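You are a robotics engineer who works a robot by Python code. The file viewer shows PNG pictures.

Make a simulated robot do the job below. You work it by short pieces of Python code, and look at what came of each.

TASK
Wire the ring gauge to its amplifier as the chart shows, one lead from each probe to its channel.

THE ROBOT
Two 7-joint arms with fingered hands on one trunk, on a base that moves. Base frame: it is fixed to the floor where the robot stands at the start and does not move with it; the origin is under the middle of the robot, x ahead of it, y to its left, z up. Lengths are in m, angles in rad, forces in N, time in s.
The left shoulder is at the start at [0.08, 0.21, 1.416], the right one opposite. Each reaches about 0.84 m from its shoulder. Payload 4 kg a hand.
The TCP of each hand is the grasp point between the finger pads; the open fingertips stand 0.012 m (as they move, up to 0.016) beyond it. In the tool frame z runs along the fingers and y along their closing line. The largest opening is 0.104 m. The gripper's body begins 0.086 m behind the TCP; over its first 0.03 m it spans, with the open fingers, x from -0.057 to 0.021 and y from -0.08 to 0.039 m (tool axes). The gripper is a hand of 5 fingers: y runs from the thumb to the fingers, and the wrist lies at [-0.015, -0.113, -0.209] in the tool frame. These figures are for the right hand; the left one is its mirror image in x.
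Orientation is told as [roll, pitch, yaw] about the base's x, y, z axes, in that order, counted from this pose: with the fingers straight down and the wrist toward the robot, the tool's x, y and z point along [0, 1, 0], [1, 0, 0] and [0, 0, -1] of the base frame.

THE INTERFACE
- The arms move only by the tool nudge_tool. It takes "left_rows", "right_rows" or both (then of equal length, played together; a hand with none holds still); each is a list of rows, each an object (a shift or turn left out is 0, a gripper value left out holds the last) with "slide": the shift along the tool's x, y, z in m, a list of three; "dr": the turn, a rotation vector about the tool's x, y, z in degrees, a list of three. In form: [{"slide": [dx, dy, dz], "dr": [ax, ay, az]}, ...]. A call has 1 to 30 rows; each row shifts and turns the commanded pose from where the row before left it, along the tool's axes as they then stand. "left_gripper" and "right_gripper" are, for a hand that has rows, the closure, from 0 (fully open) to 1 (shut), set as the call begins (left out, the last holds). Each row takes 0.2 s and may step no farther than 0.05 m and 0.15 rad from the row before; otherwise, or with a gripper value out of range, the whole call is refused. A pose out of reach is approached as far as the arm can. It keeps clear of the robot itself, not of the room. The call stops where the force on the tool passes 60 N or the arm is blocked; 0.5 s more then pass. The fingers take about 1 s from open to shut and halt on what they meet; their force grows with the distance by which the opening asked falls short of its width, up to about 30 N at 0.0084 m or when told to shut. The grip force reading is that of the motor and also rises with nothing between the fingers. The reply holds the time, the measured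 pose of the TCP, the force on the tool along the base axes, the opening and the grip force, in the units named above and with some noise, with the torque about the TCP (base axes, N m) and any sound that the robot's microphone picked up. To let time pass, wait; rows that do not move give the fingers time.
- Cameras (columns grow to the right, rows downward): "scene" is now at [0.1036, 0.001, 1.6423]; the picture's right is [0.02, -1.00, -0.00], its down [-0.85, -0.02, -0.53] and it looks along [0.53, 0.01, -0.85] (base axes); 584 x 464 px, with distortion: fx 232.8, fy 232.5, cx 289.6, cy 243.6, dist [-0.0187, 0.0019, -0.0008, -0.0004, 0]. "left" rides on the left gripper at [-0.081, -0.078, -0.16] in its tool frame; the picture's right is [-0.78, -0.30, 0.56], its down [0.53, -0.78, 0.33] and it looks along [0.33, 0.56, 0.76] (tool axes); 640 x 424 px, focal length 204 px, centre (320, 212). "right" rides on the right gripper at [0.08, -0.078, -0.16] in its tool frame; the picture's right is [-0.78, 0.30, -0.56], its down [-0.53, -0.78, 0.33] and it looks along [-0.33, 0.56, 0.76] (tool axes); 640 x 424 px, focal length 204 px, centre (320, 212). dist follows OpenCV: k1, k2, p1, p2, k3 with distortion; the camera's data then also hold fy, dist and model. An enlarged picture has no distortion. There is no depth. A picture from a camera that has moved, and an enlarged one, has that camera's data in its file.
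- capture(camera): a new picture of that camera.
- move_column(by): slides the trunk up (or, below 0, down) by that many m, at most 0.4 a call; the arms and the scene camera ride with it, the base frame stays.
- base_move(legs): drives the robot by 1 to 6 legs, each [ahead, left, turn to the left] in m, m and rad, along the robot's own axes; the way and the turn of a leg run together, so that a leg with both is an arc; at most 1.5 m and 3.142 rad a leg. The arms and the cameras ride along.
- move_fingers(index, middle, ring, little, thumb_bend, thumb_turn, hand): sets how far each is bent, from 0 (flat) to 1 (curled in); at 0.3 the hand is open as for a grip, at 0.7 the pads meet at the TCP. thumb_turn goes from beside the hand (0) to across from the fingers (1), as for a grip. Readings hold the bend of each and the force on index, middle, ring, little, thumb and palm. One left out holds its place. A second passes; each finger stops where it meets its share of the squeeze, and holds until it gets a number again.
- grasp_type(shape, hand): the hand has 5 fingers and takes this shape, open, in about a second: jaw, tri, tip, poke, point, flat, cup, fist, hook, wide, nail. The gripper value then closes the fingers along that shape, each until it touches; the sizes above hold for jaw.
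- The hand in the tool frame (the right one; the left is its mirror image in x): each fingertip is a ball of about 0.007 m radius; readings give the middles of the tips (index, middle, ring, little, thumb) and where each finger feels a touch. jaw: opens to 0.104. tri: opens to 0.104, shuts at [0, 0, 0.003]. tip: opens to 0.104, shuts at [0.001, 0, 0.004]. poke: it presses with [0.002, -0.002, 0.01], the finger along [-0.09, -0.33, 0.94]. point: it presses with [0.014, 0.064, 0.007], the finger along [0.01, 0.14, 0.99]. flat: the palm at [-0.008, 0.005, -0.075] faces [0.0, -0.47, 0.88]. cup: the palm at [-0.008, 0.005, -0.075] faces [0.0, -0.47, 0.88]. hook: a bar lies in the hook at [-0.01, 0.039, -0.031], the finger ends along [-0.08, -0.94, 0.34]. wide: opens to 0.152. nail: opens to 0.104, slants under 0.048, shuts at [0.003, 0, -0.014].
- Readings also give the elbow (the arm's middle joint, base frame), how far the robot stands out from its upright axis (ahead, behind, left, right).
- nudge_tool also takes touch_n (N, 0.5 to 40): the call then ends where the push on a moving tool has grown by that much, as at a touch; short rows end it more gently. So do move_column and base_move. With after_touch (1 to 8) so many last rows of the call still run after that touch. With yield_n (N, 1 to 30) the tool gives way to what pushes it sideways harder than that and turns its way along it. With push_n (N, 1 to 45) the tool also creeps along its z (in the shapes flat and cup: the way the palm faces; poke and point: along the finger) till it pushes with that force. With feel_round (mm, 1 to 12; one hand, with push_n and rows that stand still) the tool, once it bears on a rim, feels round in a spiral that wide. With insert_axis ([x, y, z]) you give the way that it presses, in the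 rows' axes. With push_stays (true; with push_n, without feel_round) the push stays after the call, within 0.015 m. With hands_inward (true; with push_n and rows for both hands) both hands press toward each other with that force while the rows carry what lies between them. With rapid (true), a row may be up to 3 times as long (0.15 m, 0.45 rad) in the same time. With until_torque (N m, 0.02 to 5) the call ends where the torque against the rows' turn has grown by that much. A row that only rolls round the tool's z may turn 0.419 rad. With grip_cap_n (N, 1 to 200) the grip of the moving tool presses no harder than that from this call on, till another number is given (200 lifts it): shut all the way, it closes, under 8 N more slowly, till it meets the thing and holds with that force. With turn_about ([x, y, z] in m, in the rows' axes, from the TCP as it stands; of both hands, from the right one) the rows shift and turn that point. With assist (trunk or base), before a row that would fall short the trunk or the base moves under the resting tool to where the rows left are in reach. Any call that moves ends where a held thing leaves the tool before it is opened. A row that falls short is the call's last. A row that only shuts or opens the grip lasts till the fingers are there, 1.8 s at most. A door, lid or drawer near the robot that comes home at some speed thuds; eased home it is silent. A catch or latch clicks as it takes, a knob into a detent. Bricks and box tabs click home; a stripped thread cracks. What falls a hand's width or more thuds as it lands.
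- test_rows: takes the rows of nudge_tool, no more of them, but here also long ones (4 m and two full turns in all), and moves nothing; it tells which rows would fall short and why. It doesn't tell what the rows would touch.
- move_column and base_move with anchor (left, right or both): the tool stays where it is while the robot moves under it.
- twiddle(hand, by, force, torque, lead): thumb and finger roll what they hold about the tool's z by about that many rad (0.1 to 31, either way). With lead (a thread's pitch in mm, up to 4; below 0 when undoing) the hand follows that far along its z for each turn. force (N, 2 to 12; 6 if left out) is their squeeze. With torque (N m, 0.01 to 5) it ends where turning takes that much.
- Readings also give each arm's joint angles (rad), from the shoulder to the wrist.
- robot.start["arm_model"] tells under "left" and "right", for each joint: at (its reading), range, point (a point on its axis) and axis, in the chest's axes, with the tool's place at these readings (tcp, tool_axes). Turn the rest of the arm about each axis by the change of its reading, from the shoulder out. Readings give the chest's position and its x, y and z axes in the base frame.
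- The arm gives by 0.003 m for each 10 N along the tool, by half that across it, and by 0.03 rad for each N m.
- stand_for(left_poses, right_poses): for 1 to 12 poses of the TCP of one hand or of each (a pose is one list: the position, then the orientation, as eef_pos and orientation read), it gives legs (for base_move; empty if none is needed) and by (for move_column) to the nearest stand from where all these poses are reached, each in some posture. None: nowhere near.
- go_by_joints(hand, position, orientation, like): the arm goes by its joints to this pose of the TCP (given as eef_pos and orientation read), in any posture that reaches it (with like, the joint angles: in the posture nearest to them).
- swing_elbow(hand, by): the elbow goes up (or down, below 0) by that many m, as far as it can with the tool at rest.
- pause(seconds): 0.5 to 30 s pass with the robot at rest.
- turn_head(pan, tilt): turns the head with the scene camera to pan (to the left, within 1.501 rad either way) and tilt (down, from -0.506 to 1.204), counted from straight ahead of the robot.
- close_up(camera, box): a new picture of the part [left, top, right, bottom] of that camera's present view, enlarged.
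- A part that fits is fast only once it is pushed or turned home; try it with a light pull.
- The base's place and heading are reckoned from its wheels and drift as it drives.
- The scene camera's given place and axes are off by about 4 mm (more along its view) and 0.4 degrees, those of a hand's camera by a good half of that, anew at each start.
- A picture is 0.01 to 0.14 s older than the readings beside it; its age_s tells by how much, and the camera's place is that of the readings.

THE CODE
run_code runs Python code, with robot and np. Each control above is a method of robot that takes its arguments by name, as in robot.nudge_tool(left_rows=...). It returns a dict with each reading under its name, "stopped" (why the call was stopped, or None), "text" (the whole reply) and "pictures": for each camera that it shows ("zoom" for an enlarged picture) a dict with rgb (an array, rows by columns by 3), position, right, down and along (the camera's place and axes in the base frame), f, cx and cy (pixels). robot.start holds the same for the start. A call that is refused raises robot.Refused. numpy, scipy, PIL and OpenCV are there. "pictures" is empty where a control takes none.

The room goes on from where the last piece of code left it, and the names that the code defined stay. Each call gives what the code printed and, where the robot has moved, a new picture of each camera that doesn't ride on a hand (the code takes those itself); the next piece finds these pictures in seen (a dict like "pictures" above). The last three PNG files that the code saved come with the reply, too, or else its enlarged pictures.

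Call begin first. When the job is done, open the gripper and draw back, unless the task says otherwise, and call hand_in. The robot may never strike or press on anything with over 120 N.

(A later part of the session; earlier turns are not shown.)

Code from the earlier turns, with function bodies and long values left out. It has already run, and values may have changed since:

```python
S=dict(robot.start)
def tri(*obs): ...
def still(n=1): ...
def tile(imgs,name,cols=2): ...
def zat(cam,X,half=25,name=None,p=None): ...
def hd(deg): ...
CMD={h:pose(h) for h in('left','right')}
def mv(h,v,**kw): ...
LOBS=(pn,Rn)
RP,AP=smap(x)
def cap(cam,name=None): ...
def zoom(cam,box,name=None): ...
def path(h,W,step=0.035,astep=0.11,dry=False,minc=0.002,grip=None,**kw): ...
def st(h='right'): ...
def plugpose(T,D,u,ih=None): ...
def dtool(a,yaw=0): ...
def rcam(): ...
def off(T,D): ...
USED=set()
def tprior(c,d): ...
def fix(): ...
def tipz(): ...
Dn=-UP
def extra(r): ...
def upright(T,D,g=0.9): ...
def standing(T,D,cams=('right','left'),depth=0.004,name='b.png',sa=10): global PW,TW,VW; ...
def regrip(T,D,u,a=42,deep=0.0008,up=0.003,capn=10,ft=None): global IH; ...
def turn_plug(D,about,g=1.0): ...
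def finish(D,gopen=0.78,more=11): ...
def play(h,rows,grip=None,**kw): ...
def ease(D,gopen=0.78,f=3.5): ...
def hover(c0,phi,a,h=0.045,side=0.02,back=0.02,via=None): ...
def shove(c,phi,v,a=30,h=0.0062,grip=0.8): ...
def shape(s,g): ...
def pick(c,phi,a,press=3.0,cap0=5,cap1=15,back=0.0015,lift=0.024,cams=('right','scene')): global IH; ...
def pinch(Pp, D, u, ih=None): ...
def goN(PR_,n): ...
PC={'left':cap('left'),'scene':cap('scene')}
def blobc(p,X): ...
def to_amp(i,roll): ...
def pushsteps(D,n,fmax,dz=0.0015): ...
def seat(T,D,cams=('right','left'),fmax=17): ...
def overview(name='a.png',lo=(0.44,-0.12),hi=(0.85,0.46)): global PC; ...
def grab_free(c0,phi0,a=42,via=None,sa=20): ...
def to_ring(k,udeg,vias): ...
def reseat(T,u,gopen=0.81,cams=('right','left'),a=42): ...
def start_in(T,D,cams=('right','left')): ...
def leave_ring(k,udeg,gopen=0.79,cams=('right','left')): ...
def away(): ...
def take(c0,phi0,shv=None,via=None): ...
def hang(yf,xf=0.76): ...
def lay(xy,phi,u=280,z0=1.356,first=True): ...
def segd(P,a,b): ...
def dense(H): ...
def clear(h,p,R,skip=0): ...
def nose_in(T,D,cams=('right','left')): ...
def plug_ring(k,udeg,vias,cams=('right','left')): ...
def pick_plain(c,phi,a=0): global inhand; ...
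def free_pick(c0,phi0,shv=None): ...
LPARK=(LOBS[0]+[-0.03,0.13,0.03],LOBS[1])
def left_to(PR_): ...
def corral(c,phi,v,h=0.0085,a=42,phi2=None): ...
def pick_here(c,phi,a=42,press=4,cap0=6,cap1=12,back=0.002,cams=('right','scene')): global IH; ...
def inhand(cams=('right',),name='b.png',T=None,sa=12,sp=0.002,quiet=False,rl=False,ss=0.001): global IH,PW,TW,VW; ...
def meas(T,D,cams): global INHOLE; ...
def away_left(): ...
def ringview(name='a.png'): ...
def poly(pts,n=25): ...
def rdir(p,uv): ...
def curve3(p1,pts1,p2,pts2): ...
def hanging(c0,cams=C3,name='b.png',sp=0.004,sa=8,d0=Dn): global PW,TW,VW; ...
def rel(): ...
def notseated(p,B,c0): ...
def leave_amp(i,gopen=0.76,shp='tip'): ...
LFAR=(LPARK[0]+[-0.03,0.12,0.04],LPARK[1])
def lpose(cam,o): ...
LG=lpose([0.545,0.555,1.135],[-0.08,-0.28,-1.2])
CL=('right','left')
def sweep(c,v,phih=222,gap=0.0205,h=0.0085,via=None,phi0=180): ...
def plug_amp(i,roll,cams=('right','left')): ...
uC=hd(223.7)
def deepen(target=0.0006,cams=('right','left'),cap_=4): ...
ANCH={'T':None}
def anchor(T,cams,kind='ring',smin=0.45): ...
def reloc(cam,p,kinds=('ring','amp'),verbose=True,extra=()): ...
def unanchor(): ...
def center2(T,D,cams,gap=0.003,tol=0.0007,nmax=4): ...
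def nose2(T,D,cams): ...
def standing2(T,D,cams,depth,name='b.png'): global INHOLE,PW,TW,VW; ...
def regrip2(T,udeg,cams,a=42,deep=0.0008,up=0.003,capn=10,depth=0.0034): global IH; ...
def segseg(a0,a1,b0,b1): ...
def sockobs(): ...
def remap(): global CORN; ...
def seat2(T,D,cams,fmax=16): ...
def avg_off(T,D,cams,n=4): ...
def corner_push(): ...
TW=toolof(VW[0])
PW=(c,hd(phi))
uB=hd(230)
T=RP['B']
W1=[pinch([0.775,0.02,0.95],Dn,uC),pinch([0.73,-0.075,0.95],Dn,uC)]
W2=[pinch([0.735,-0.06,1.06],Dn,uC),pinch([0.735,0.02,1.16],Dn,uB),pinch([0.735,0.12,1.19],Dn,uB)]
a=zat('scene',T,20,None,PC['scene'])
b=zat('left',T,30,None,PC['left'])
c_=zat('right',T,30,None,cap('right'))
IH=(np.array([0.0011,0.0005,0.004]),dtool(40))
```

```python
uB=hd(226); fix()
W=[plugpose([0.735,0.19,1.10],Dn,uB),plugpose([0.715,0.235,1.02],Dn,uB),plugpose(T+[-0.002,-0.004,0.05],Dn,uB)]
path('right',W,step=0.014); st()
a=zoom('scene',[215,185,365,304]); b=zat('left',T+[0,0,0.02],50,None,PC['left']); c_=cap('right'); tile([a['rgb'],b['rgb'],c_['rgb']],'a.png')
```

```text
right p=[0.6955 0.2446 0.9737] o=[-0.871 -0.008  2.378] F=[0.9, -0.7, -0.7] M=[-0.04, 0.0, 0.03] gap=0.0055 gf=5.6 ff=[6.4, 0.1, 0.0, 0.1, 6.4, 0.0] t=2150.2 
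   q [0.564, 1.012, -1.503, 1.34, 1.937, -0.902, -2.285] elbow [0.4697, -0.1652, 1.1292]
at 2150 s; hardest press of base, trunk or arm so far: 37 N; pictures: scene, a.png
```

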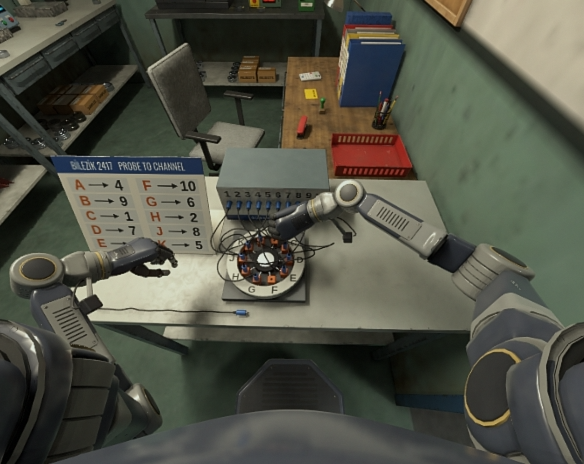

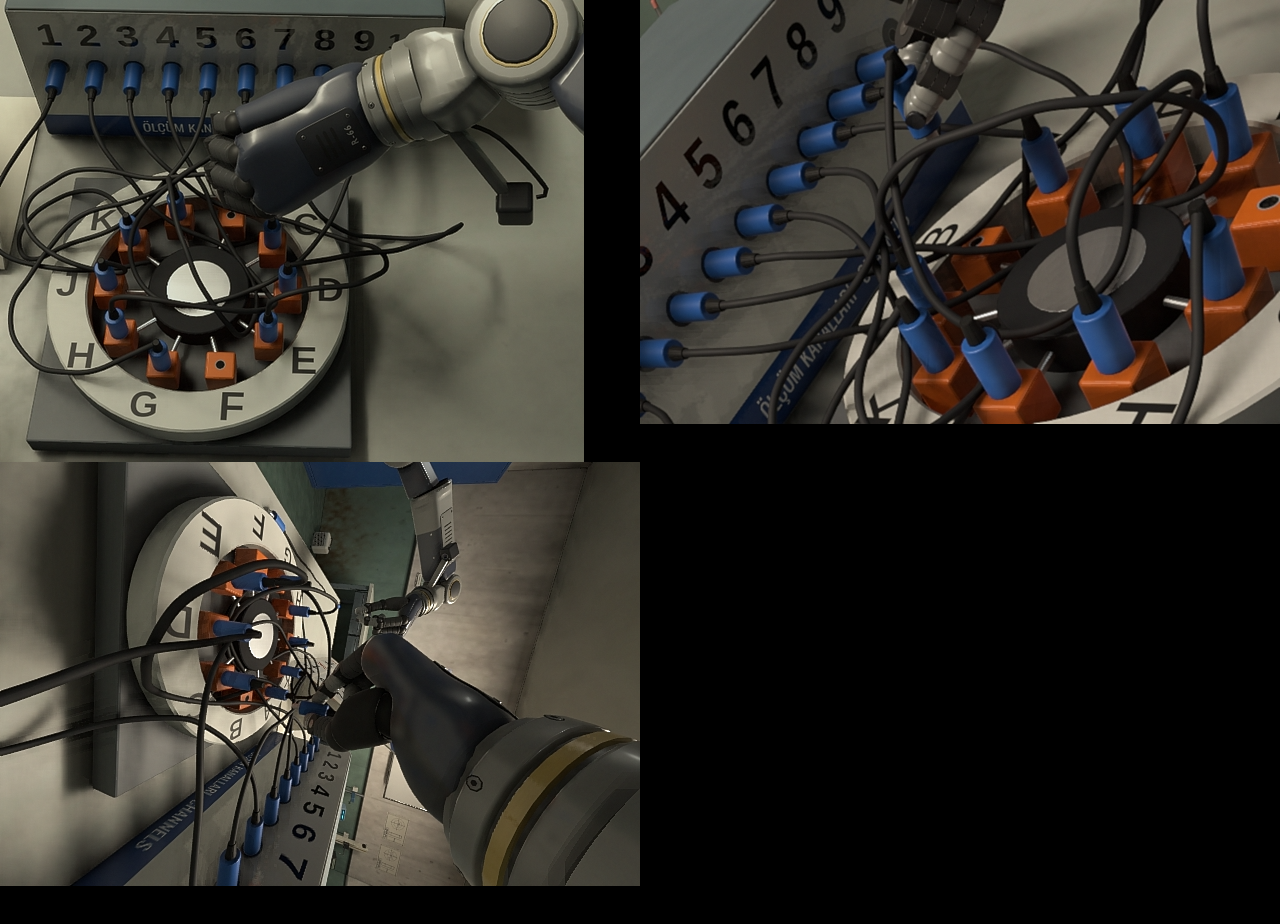

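```python
a=zat('scene',[0.655,0.26,0.92],34,'a.png',PC['scene']); b=zat('left',[0.66,0.27,0.93],42,'b.png',PC['left']); c_=zoom('right',[180,120,380,300],'c.png')
```

```text
at 2150 s; hardest press of base, trunk or arm so far: 37 N; pictures: a.png, b.png, c.png
```

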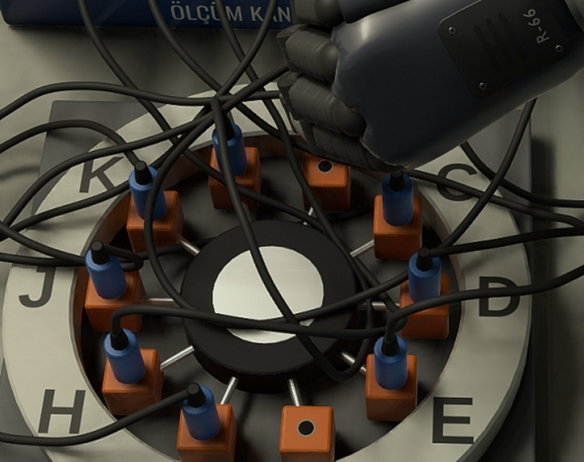

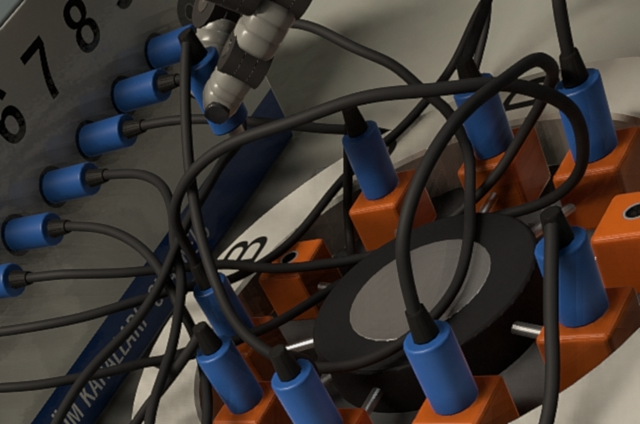

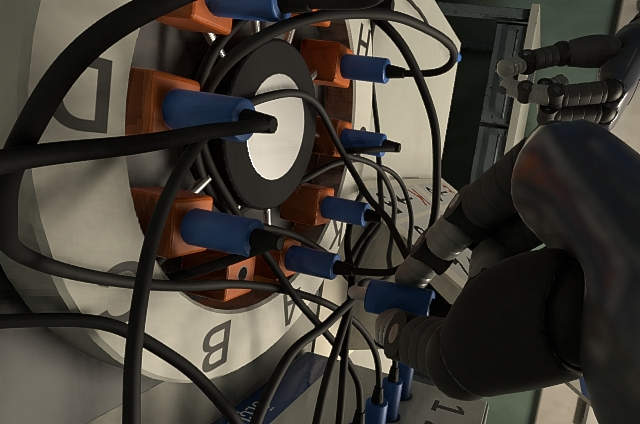

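```python
print(tri((a,(497,296)),(c_,(80,97))))
print(tri((a,(325,166)),(c_,(243,274))),T)
_=curve3(c_,[(120,283),(160,286),(200,286),(240,286),(280,288)],b,[(262,278),(272,262),(290,245),(310,218),(345,180),(400,130),(440,80)])
for X in [[0.693,0.2335,0.895],[0.70,0.2335,0.895],[0.71,0.2335,0.895],[0.718,0.2335,0.895],[0.72,0.245,0.895]]:
    print(X,[(u,round(clear('right',*plugpose(X,Dn,hd(u)))['plugs']*1000)) for u in (215,220,226,232)])
```

```text
(array([0.6348, 0.17  , 0.8933]), array([0.0008, 0.0008]))
(array([0.7022, 0.2488, 0.8972]), array([0.0006, 0.0006])) [0.7016 0.2499 0.8969]
(120, 283) [[0.691, 0.184, 0.897]]
(160, 286) [[0.695, 0.199, 0.898]]
(200, 286) [[0.7, 0.218, 0.899]]
(240, 286) [[0.707, 0.246, 0.898]]
(280, 288) []
[0.693, 0.2335, 0.895] [(215, 10), (220, 9), (226, 8), (232, 7)]
[0.7, 0.2335, 0.895] [(215, 10), (220, 9), (226, 8), (232, 8)]
[0.71, 0.2335, 0.895] [(215, 8), (220, 7), (226, 6), (232, 3)]
[0.718, 0.2335, 0.895] [(215, 8), (220, 6), (226, 3), (232, -1)]
[0.72, 0.245, 0.895] [(215, 11), (220, 9), (226, 8), (232, 7)]
at 2150 s; hardest press of base, trunk or arm so far: 37 N; pictures: none, as the robot has not moved
```

```python
uB=hd(221); fix(); inhand(CL,sa=6,sp=0.0015,rl=True); rel()
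G0=np.array([0.6925,0.2335,0.895])
path('right',[plugpose(G0+[0,0,0.032],Dn,uB),plugpose(G0+[0,0,0.016],Dn,uB)],step=0.008); st()
inhand(CL,sa=6,sp=0.0015,rl=True); rel(); off(G0,Dn)
a=zat('right',G0+[0.005,0.01,0.012],45,None,rcam()); b=zat('left',G0+[0.005,0.01,0.012],25,None,PC['left']); tile([a['rgb'],b['rgb']],'a.png')
```

```text
in tool [0.8 1.4 4.4] a,yaw [40.1 -2.6] [(55.3, 0.0), (55.1, 0.3), (55.1, 0.3)] shift [[-0.6, 0.3]]
deep 0.7 along 1.2 side 0.0 a,yaw [40.1 -2.6]
right p=[0.6923 0.2317 0.9355] o=[-0.873 -0.038  2.29 ] F=[-0.7, 0.0, -0.9] M=[-0.01, -0.02, 0.01] gap=0.0055 gf=5.5 ff=[6.3, 0.0, 0.0, 0.0, 6.5, 0.0] t=2151.7 
   q [0.642, 0.904, -1.553, 1.337, 1.904, -0.831, -2.328] elbow [0.4442, -0.169, 1.1049]
in tool [0.5 1.8 5.3] a,yaw [40.2 -3. ] [(52.6, 0.0), (52.6, 0.1), (52.6, 0.1)] shift [[-0.2, 0.4]]
deep -0.2 along 1.4 side 0.4 a,yaw [40.2 -3. ]
tip-socket mm: along -14.3 lateral [0.4 1.6 0. ] tilt [ 0.6 -0.4  0. ]
at 2152 s; hardest press of base, trunk or arm so far: 37 N; pictures: scene, b.png, a.png
```

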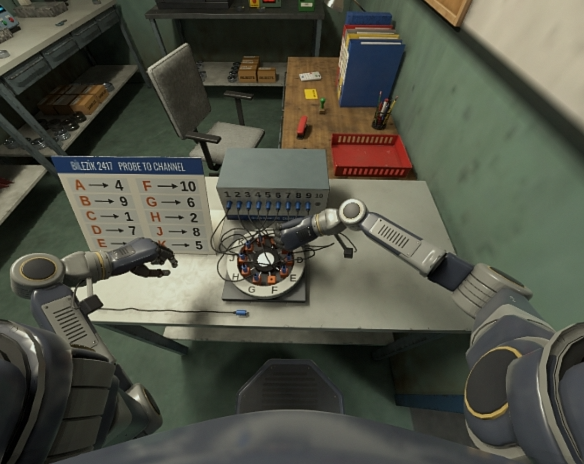

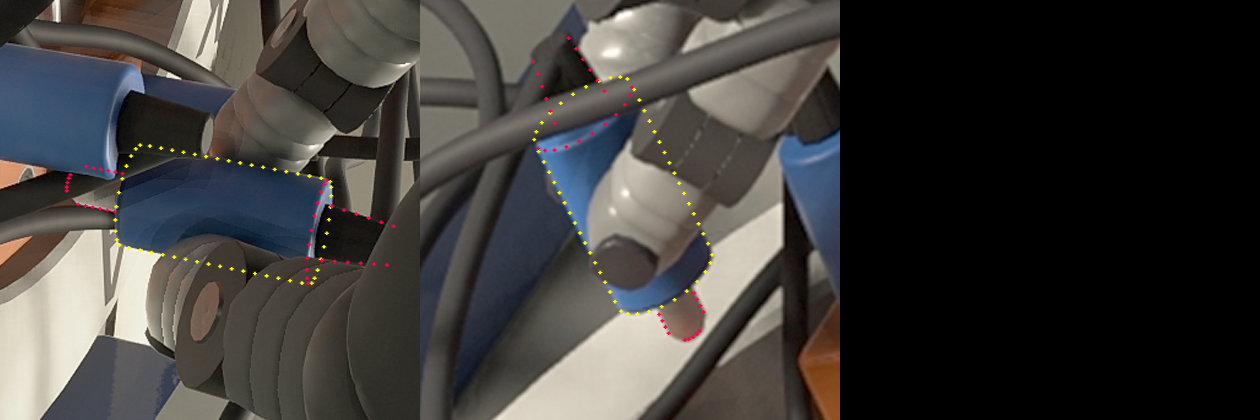

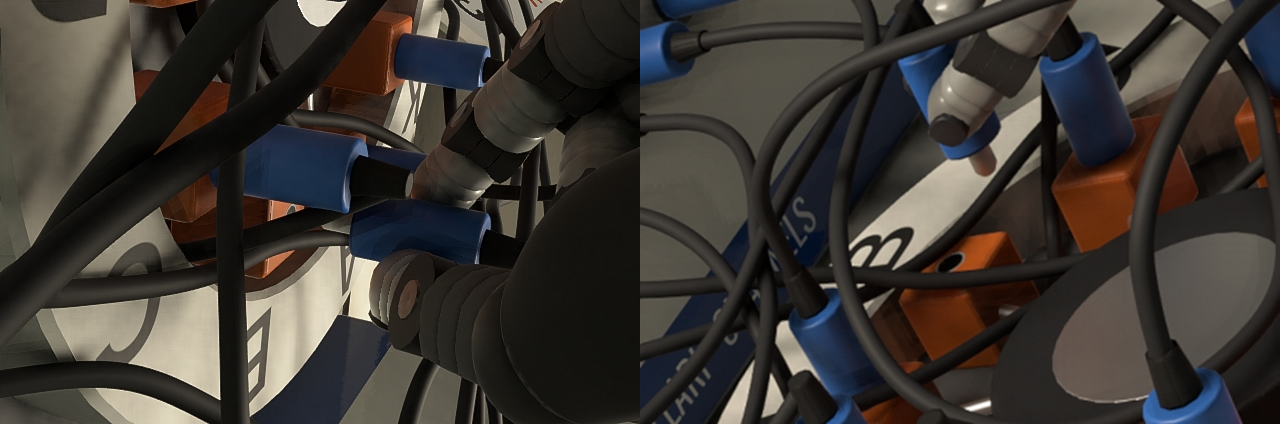

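```python
CMD['right']=TW
r=mv('right',[-0.0003,-0.0015,-0.0135],step=0.002,touch_n=2.5,blend=0); play('right',still(1)); print(S['right_contact_force'])
inhand(CL,sa=5,sp=0.0012,rl=True); rel(); e=off(G0,Dn)
a=zat('right',G0+[0.005,0.01,0.012],45,None,rcam()); b=zat('left',G0+[0.005,0.01,0.012],25,None,PC['left']); tile([a['rgb'],b['rgb']],'a.png')
```

```text
[0.3, -0.7, -0.9]
in tool [0.3 1.3 4.2] a,yaw [40.  -2.4] [(44.2, 0.0), (43.5, 0.8), (42.7, 2.0)] shift [[-0.3, 0.1]]
deep 0.5 along 0.6 side -0.1 a,yaw [40.  -2.4]
tip-socket mm: along -2.7 lateral [-0.7 -0.1  0. ] tilt [ 0.  -0.2  0. ]
at 2154 s; hardest press of base, trunk or arm so far: 37 N; pictures: scene, b.png, a.png
```

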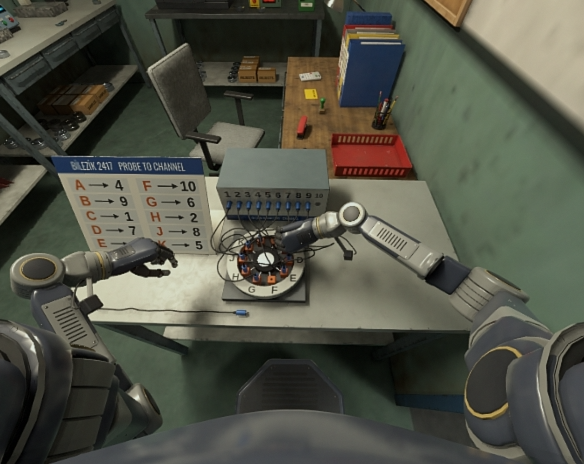

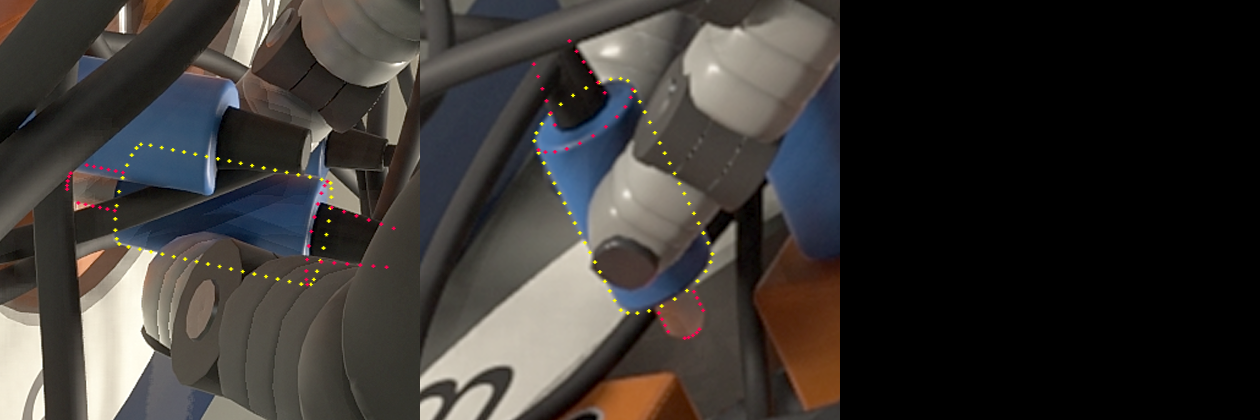

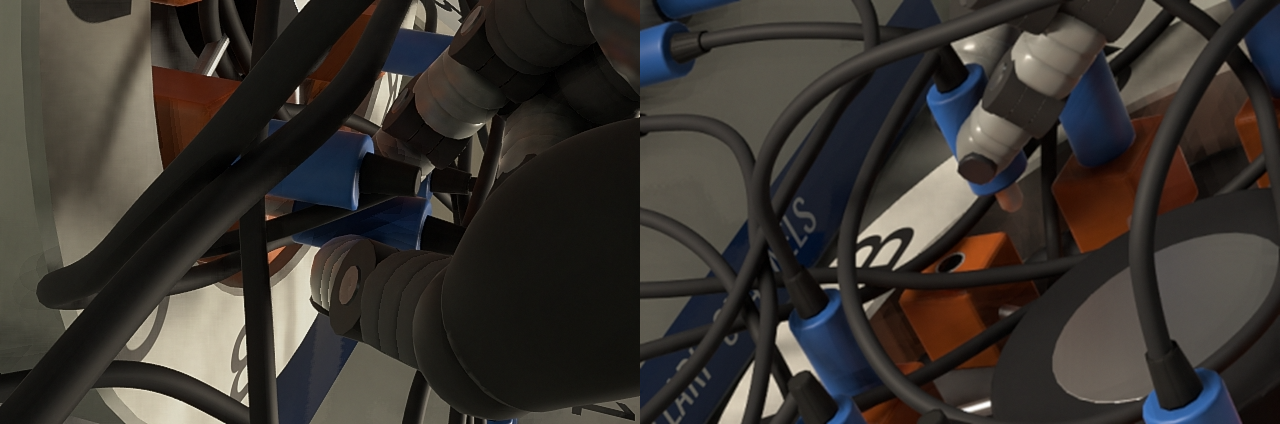

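```python
r=mv('right',[0,0,-0.002],step=0.002,blend=0)
ims=[]
for k in range(2):
    r=mv('right',[0.012,0,0],step=0.002,touch_n=3,blend=0); play('right',still(1)); print(S['right_contact_force'],S['right_finger forces'])
    ims+= [zat('right',G0+[0.015,0.01,0.012],45,None,rcam())['rgb'],zat('left',G0+[0.01,0.01,0.008],25,None,PC['left'])['rgb']]
    if r['stopped']: break
tile(ims,'a.png'); inhand(CL,sa=5,sp=0.0012,rl=True); rel(); e=off(G0,Dn)
```

```text
[0.2, 0.8, -0.3] [6.4, 0.1, 0.0, 0.0, 6.4, 0.0]
[0.2, -0.2, 0.0] [6.6, 0.0, 0.0, 0.0, 6.4, 0.0]
in tool [1.3 1.5 5.1] a,yaw [39.8 -3.5] [(40.2, 0.0), (39.8, 0.2), (39.5, 0.5)] shift [[0.3, 0.6]]
deep 0.5 along 2.0 side 0.1 a,yaw [39.8 -3.5]
tip-socket mm: along 0.2 lateral [22.3 -1.4  0. ] tilt [ 0.6 -1.2  0. ]
at 2159 s; hardest press of base, trunk or arm so far: 37 N; pictures: scene, a.png, b.png
```

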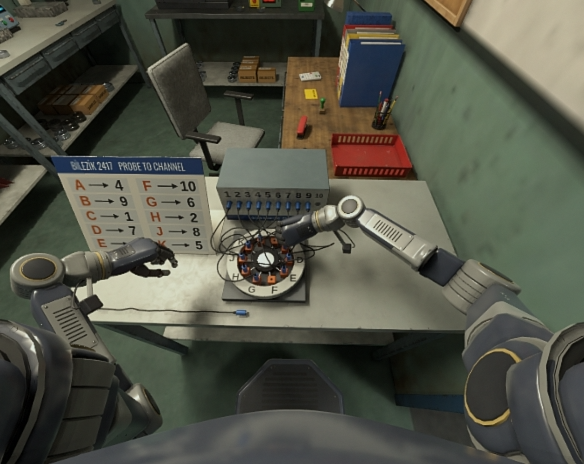

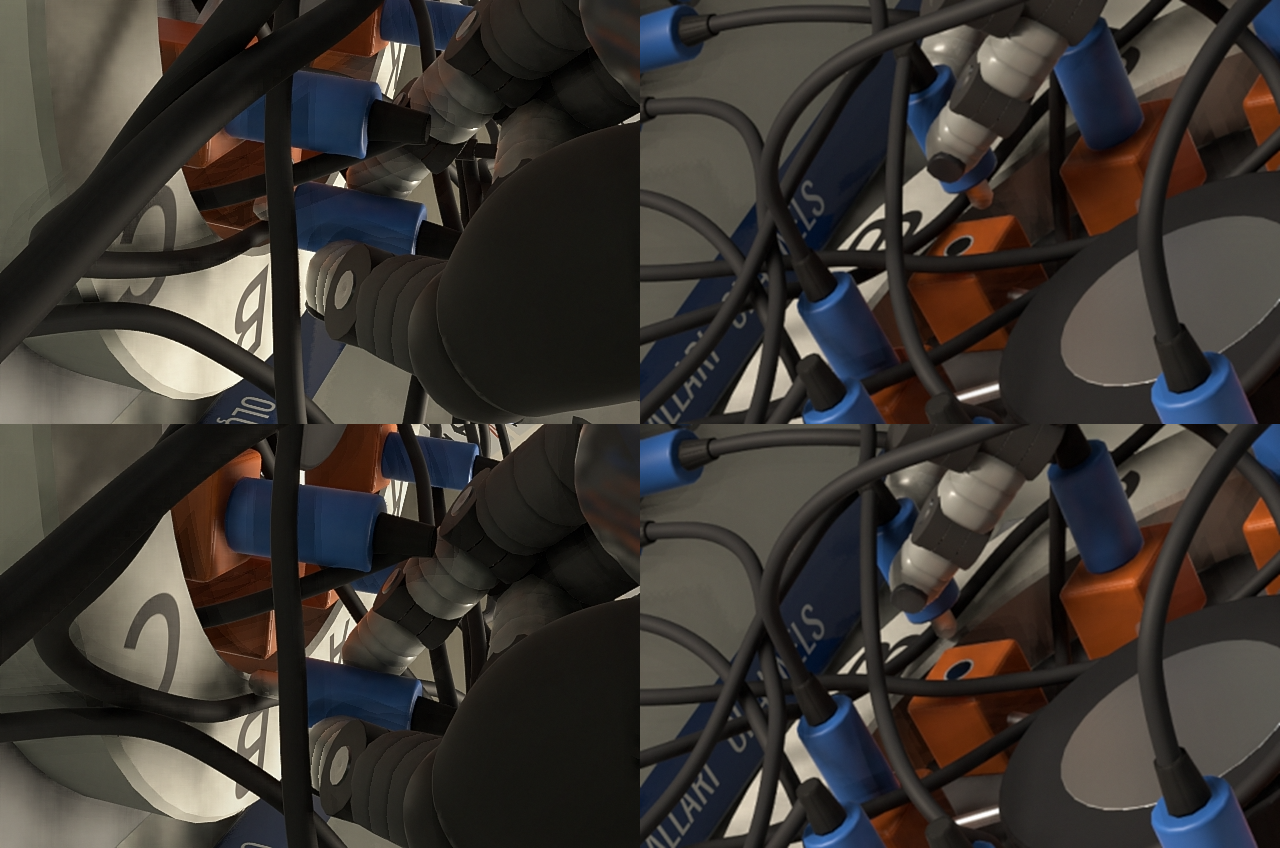

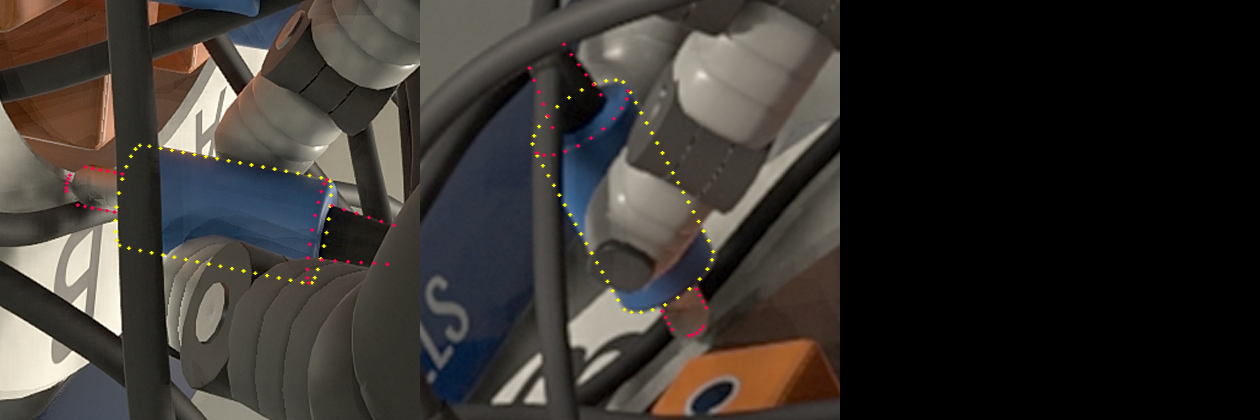

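```python
r=mv('right',[0.004,0.001,0],step=0.002,touch_n=3,blend=0); r=mv('right',[0.001,0.012,0],step=0.002,touch_n=3,blend=0); print(S['right_contact_force'])
r=mv('right',[-0.002,0,0.009],step=0.002,blend=0); fix()
uB=hd(228)
path('right',[plugpose(T+[0,0,0.006],Dn,uB)],step=0.004,astep=0.04); st()
a=zat('right',T+[0,0,0.008],40,None,rcam()); b=zat('left',T+[0,0,0.008],22,None,PC['left']); tile([a['rgb'],b['rgb']],'a.png')
inhand(CL,T=T,sa=5,sp=0.0012,rl=True); rel(); e=off(T,Dn)
```

```text
[0.0, 0.9, -0.3]
right p=[0.7015 0.2481 0.9307] o=[-0.878 -0.062  2.405] F=[0.0, 0.1, -0.8] M=[0.01, 0.04, 0.02] gap=0.0055 gf=5.4 ff=[6.5, 0.0, 0.0, 0.1, 6.5, 0.1] t=2164.8 
   q [0.503, 0.918, -1.457, 1.157, 2.012, -0.967, -2.484] elbow [0.4633, -0.1437, 1.1064]
in tool [1.  1.2 4.1] a,yaw [40.1 -2.4] [(54.7, 0.0), (54.7, 0.0), (54.6, 0.0)] shift [[0.4, 0.5]]
deep 1.1 along 1.0 side -0.2 a,yaw [40.1 -2.4]
tip-socket mm: along -6.3 lateral [-0.1  1.6  0. ] tilt [-0.6  1.1  0. ]
at 2165 s; hardest press of base, trunk or arm so far: 37 N; pictures: scene, a.png, b.png
```

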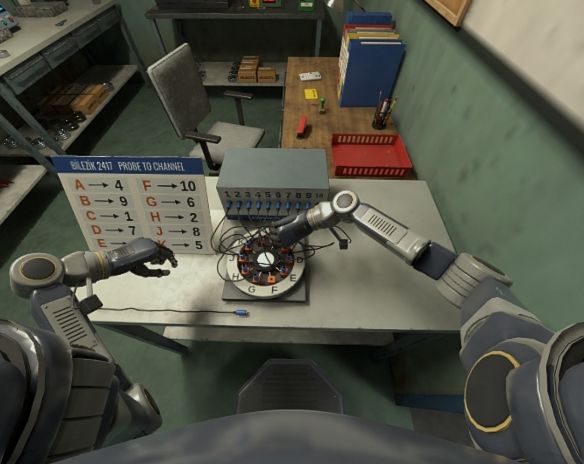

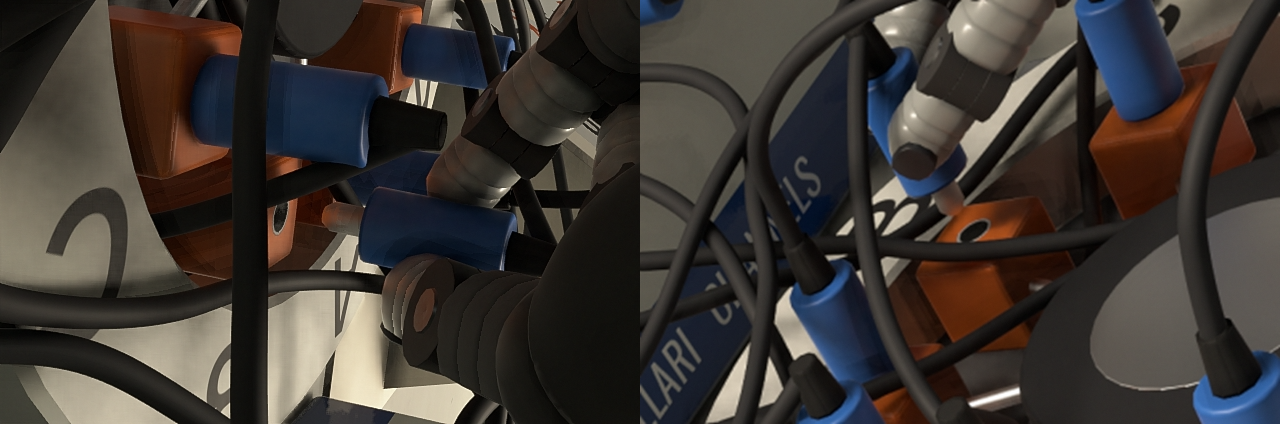

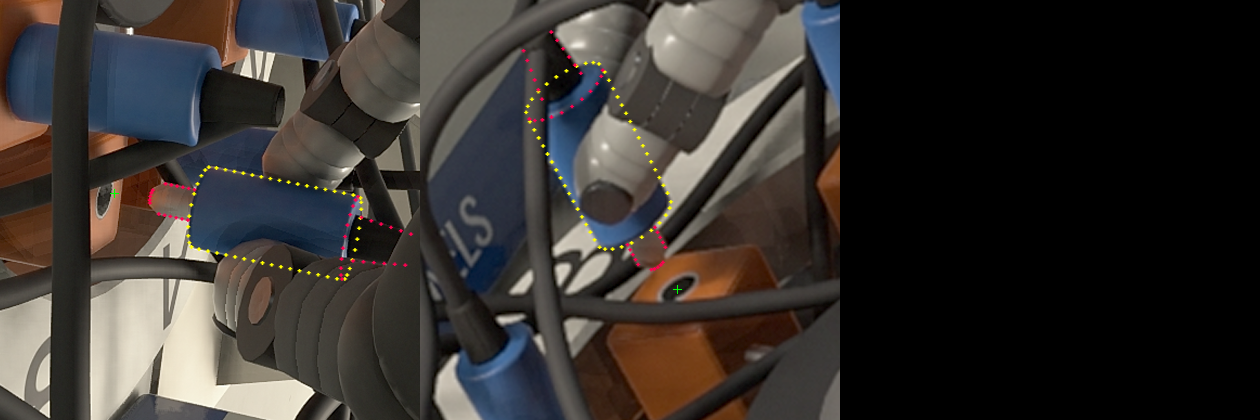

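```python
unanchor(); print(center2(T,Dn,CL)); print(ANCH)
```

```text
anchor right True 0.65 [ 1.7 -0.6]
anchor left True 0.69 [0.5 1.7]
tip-socket mm: along -7.6 lateral [-0.7  2.9  0. ] tilt [-0.4  0.9  0. ]
anchor right False 0.23 [-0.5  2.4]
anchor left True 0.6 [0.5 1.7]
tip-socket mm: along -4.5 lateral [0.1 0.2 0. ] tilt [-0.4  1.2  0. ]
True
{'T': array([0.7016, 0.2499, 0.8969]), 'right': array([-0.0008,  0.0004,  0.0016]), 'left': array([-0.0006,  0.0011, -0.0012])}
at 2166 s; hardest press of base, trunk or arm so far: 37 N; pictures: scene, b.png
```

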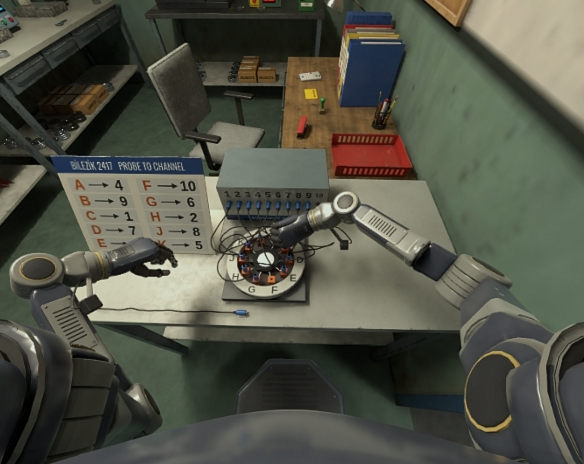

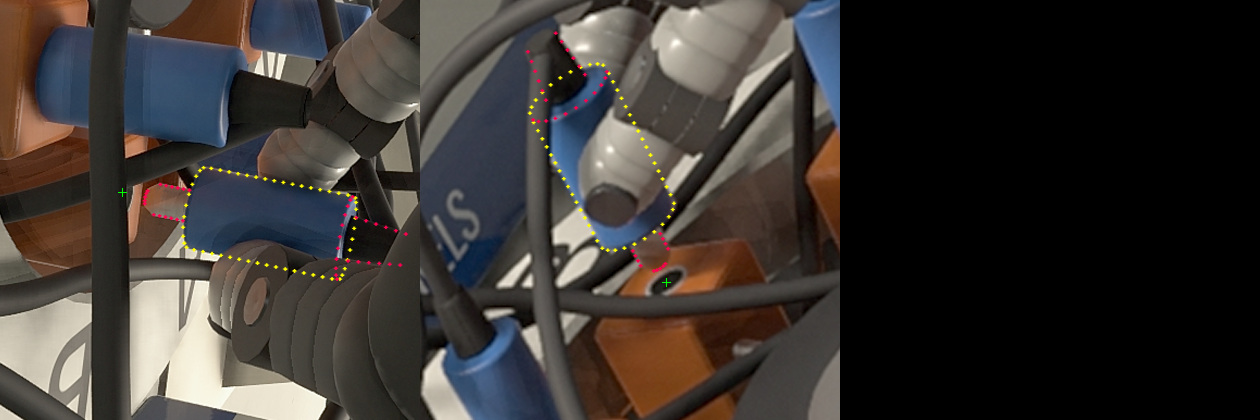

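```python
r=mv('right',Dn*0.003,step=0.001,blend=0); play('right',still(1))
inhand(CL,T=T,rl=True,quiet=True,sa=6,sp=0.0015,name='a.png'); e=off(T,Dn); lat=e-Dn*(e@Dn)
if np.linalg.norm(lat)>0.0006: mv('right',-0.7*lat,blend=0)
r=mv('right',Dn*(0.0025-e@Dn),step=0.001,touch_n=3.5,blend=0); print(S['right_contact_force'],S['right_finger forces'])
print(meas(T,Dn,CL))
```

```text
tip-socket mm: along -1.8 lateral [0.5 0.4 0. ] tilt [0.1 2.  0. ]
STOPPED: stopped in row 5 (right hand): the force on the tool changed by as much as was asked; the commanded pose now lies on the row's line, as far along as the tool got
[0.6, 0.7, 0.7] [13.7, 0.0, 0.0, 0.1, 13.1, 0.0]
tip-socket mm: along 2.9 lateral [ 0.9 -0.4  0. ] tilt [1.2 3.4 0. ]
(np.float64(0.0028660342758866086), np.float64(3.5803600979871413), np.float64(0.00098325455914578), np.float64(0.0033501152996992458))
at 2170 s; hardest press of base, trunk or arm so far: 37 N; pictures: scene, a.png, b.png
```

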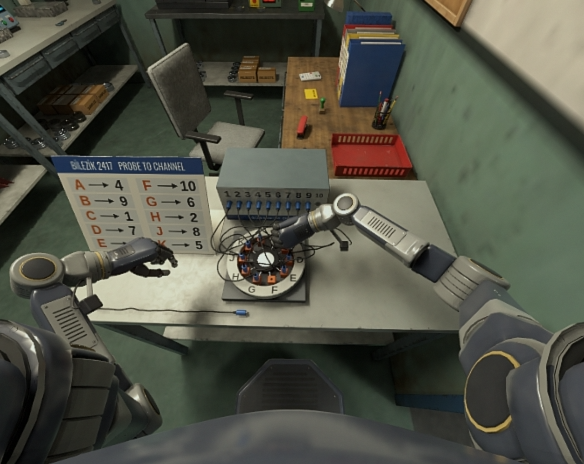

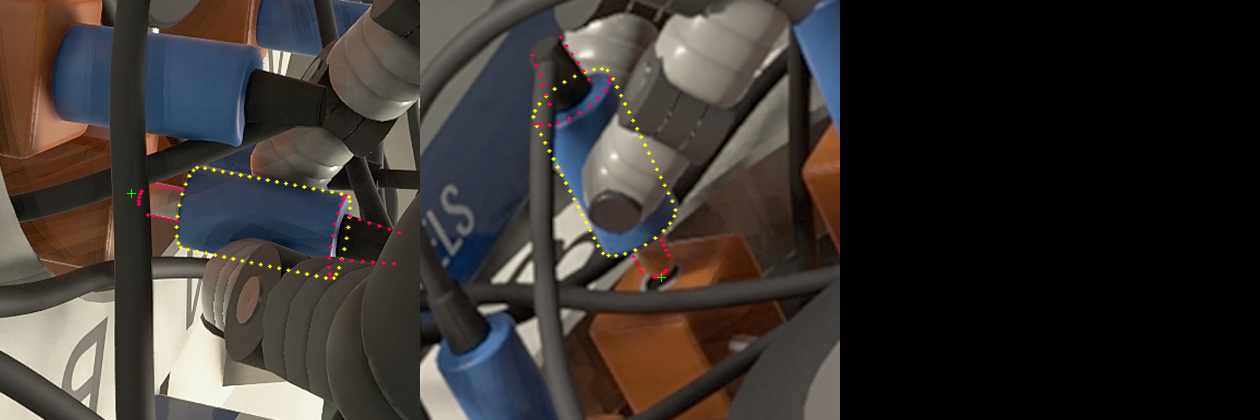

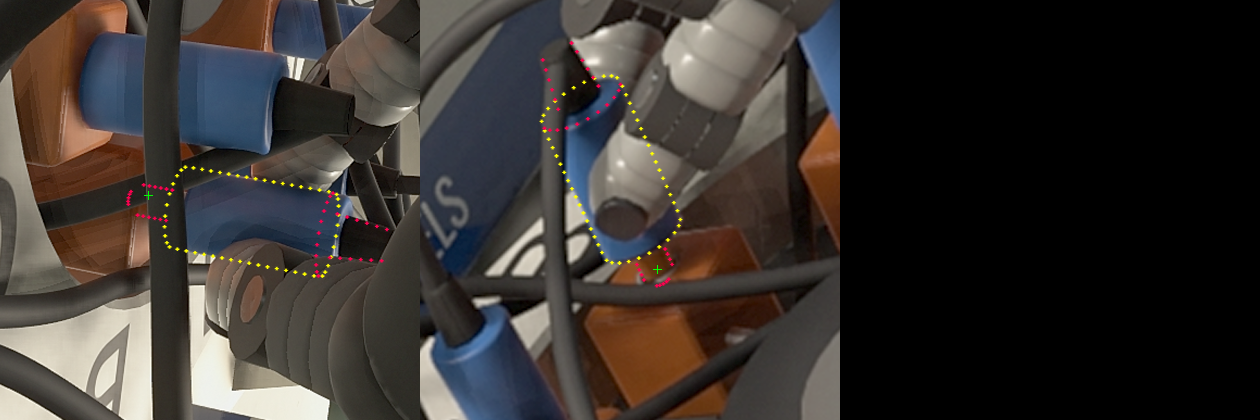

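```python
for k in range(2):
    sn=pushsteps(Dn,2,8,0.001); print(S['right_contact_force'],S['right_finger forces'],S['right_finger_gap']); print(meas(T,Dn,CL))
    if -np.array(S['right_contact_force'])@Dn>7 or sn: break
a=zat('right',T+[0,0,0.012],30,None,rcam()); b=zat('left',T+[0,0,0.012],16,None,PC['left']); tile([a['rgb'],b['rgb']],'a.png')
```

```text
push [(3.1, 1.2, 8.4), (4.6, 1.8, 13.8)]
[-1.2, 1.4, 4.6] [13.8, 0.1, 0.0, 0.0, 12.5, 0.0] 0.0058
tip-socket mm: along 2.6 lateral [0.  0.1 0. ] tilt [ 5.8 -0.4  0. ]
(np.float64(0.0025944114543198227), np.float64(5.868871203226884), np.float64(-0.0020907630877389175), np.float64(0.0008356545159428723))
  push [(4.6, 1.4, 13.8), (4.7, 0.9, 13.2)]
[-0.9, 0.1, 4.7] [13.2, 0.0, 0.0, 0.0, 13.0, 0.0] 0.0054
tip-socket mm: along 2.5 lateral [-0.3  0.2  0. ] tilt [ 5.3 -0.8  0. ]
(np.float64(0.002518049543877021), np.float64(5.358893777728582), np.float64(-0.0009617094340721756), np.float64(-0.00033751596477717155))
at 2172 s; hardest press of base, trunk or arm so far: 37 N; pictures: scene, b.png, a.png
```

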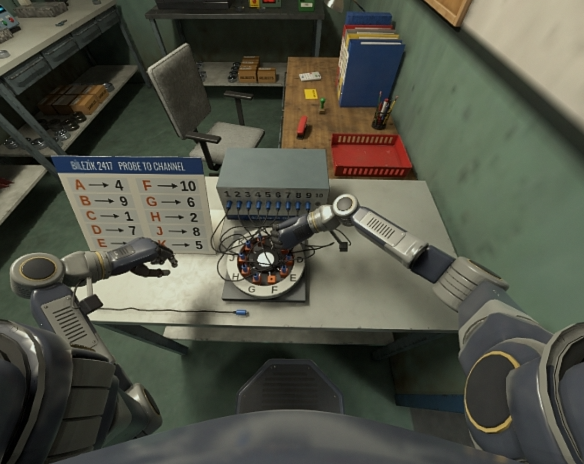

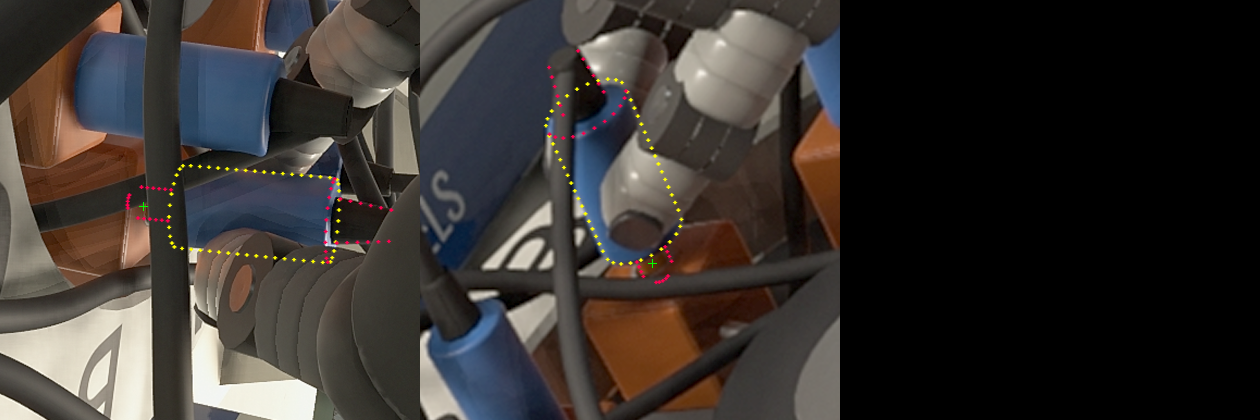

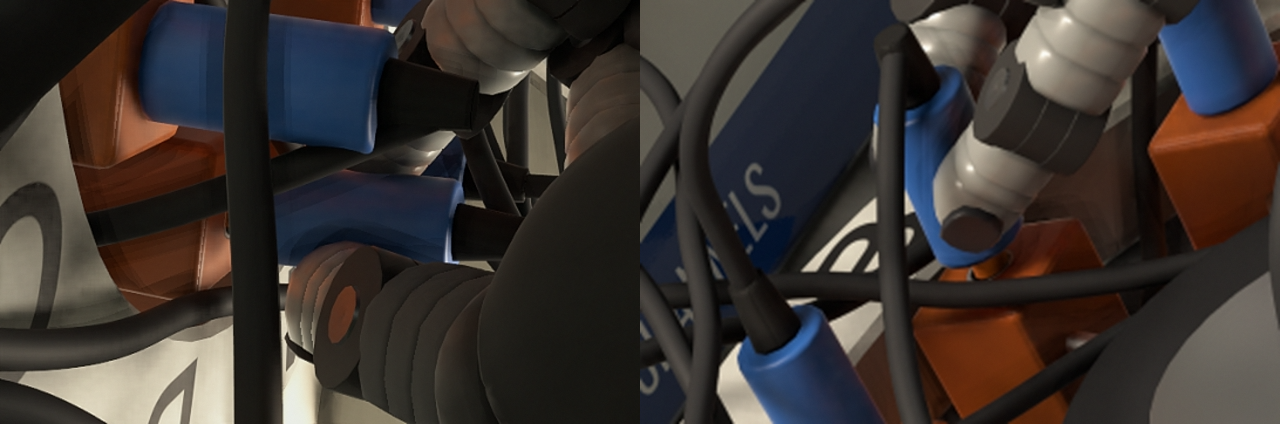

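```python
d=PW[1]; r=mv('right',(d-Dn*(d@Dn))*0.018,blend=0); print(S['right_contact_force'],S['right_finger forces']); print(meas(T,Dn,CL))
play('right',still(2),grip=1.0,grip_cap_n=18); print(S['right_contact_force'],S['right_finger forces'],S['right_finger_gap'])
sn=pushsteps(Dn,2,9,0.001); print(S['right_contact_force'],S['right_finger forces'],S['right_finger_gap']); print(meas(T,Dn,CL))
```

```text
[-0.9, 0.2, 5.6] [13.6, 0.1, 0.0, 0.1, 12.7, 0.1]
tip-socket mm: along 4.4 lateral [ 0.7 -0.3  0. ] tilt [3.2 1.2 0. ]
(np.float64(0.004405936324568871), np.float64(3.4232409099960948), np.float64(-0.0011655572466646264), np.float64(0.00060744735017728))
[-0.4, -1.0, 4.8] [18.3, 0.0, 0.1, 0.1, 18.5, 0.0] 0.0054
  push [(7.4, 0.6, 18.7), (8.0, 0.1, 18.3)]
[0.0, 0.1, 8.0] [18.3, 0.1, 0.1, 0.0, 18.4, 0.1] 0.0049
tip-socket mm: along 4.4 lateral [ 1.1 -0.3  0. ] tilt [-1.3  4.5  0. ]
(np.float64(0.004362176171156529), np.float64(4.636484862376125), np.float64(0.00023960498283714203), np.float64(0.0005005507525298519))
at 2175 s; hardest press of base, trunk or arm so far: 37 N; pictures: scene, b.png
```

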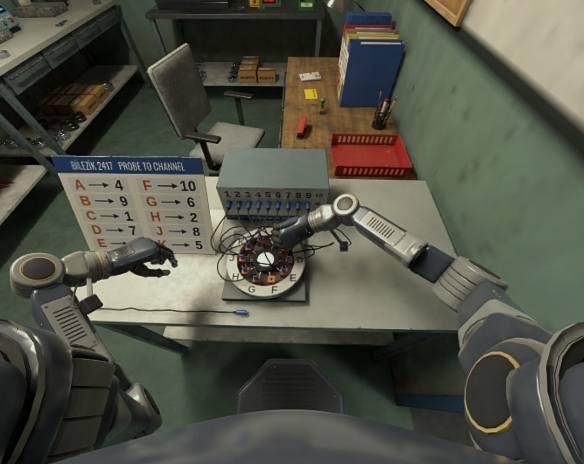

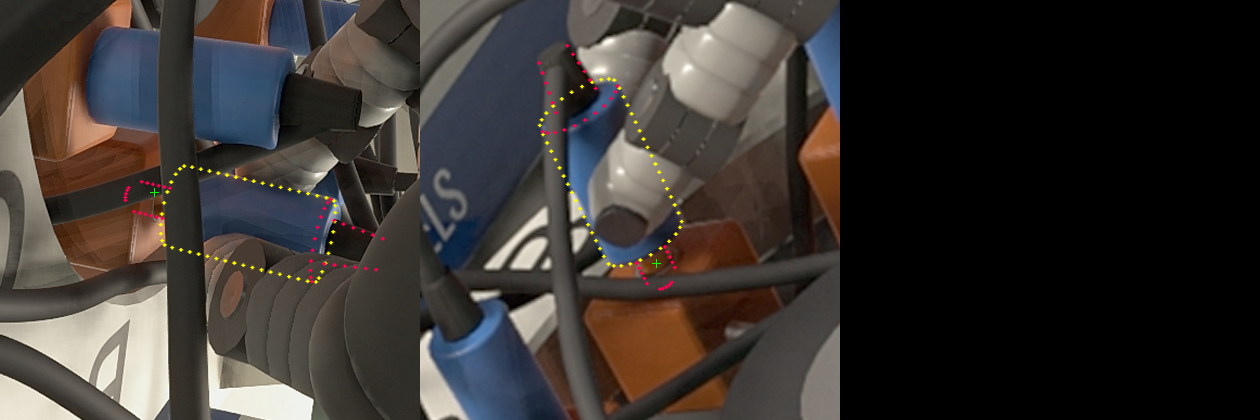

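```python
print(seat2(T,Dn,CL)); print(S['right_contact_force'],S['right_finger forces'],S['right_finger_gap'])
a=zat('right',T+[0,0,0.012],30,None,rcam()); b=zat('left',T+[0,0,0.012],16,None,PC['left']); tile([a['rgb'],b['rgb']],'a.png')
```

```text
tip-socket mm: along 4.7 lateral [-0.4  0.4  0. ] tilt [2.9 2.6 0. ]
   deep 1.4 along 0.7
  push [(7.0, 1.0, 19.5), (9.4, 0.3, 19.7)]
tip-socket mm: along 4.1 lateral [0.3 0.1 0. ] tilt [ 1.9 -1.2  0. ]
   deep 2.0 along -0.6
  push [(7.7, 1.3, 20.1), (7.9, 1.4, 19.8), {'heard': 'snap'}]
  push [(9.4, 1.3, 19.7), (10.8, 1.1, 20.4), (12.7, 1.2, 20.2)]
tip-socket mm: along 8.8 lateral [0.3 0.3 0. ] tilt [ 0.8 -0.3  0. ]
snapped 0.008771722737668575
True
[-1.0, 0.7, 12.7] [20.2, 0.0, 0.1, 0.0, 19.5, 0.1] 0.006
at 2179 s; hardest press of base, trunk or arm so far: 37 N; pictures: scene, b.png, a.png
```

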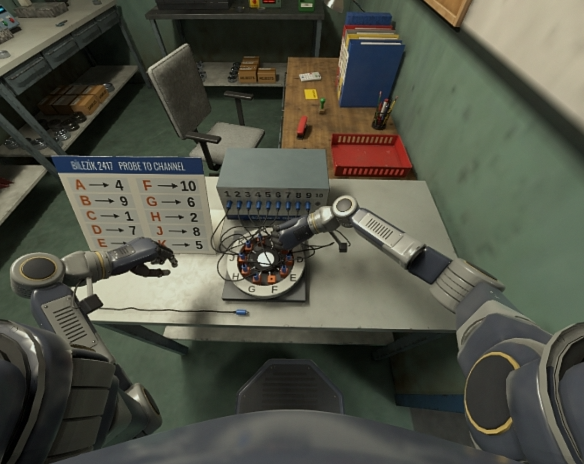

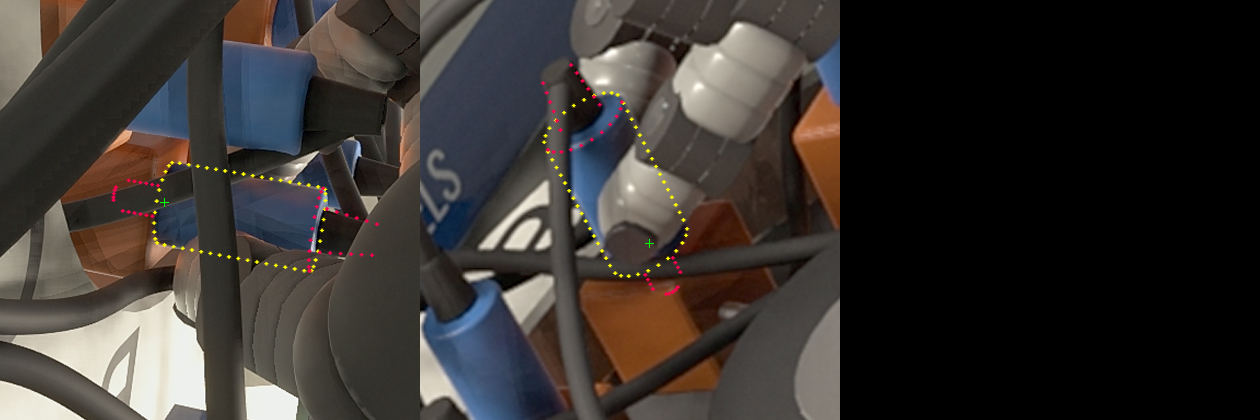

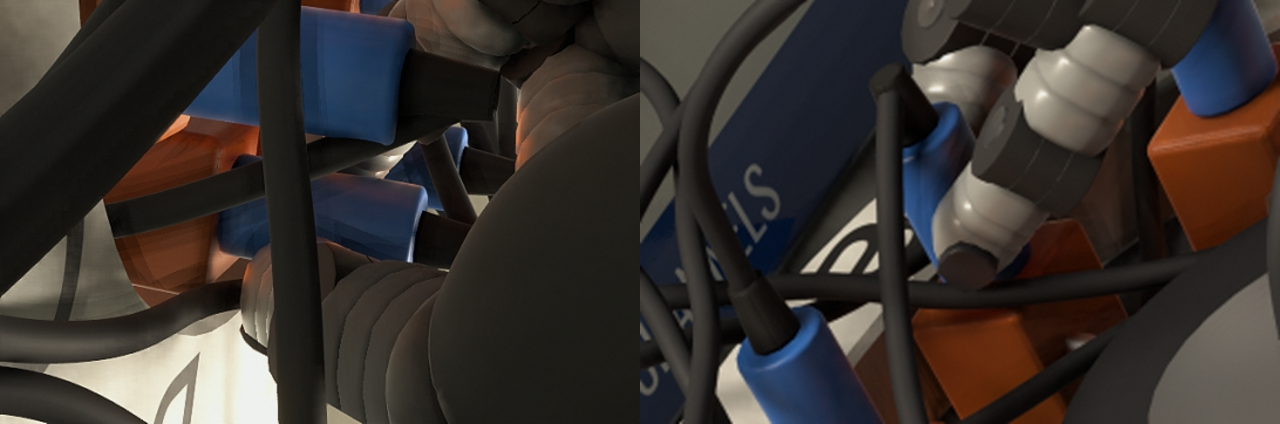

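```python
ease(Dn,0.8); unanchor(); P,R=CMD['right']; u=hd(228)
for dP in [u*0.006+[0,0,0.010],u*0.016+[0,0,0.026],u*0.03+[0,0,0.05]]:
    print({k:round(v,3) for k,v in clear('right',P+dP,R).items() if v<0.02})
path('right',[(P+u*0.006+[0,0,0.010],R),(P+u*0.018+[0,0,0.026],R)],step=0.005,minc=-0.02,touch_n=5); print(S['right_contact_force'])
USED.add('B')
a=zat('right',T+[0,0,0.012],40,None,rcam()); b=zat('left',T+[0,0,0.012],22,None,PC['left']); tile([a['rgb'],b['rgb']],'a.png')
```

```text
ease [12.7, 9.8, 8.9, 5.1, 2.1] open F [0.4, 0.4, 0.1] {}
{'ring': 0.015, 'plugs': 0.01}
{'plugs': 0.019}
{}
[-0.2, 0.1, -0.6]
at 2186 s; hardest press of base, trunk or arm so far: 37 N; pictures: scene, a.png
```

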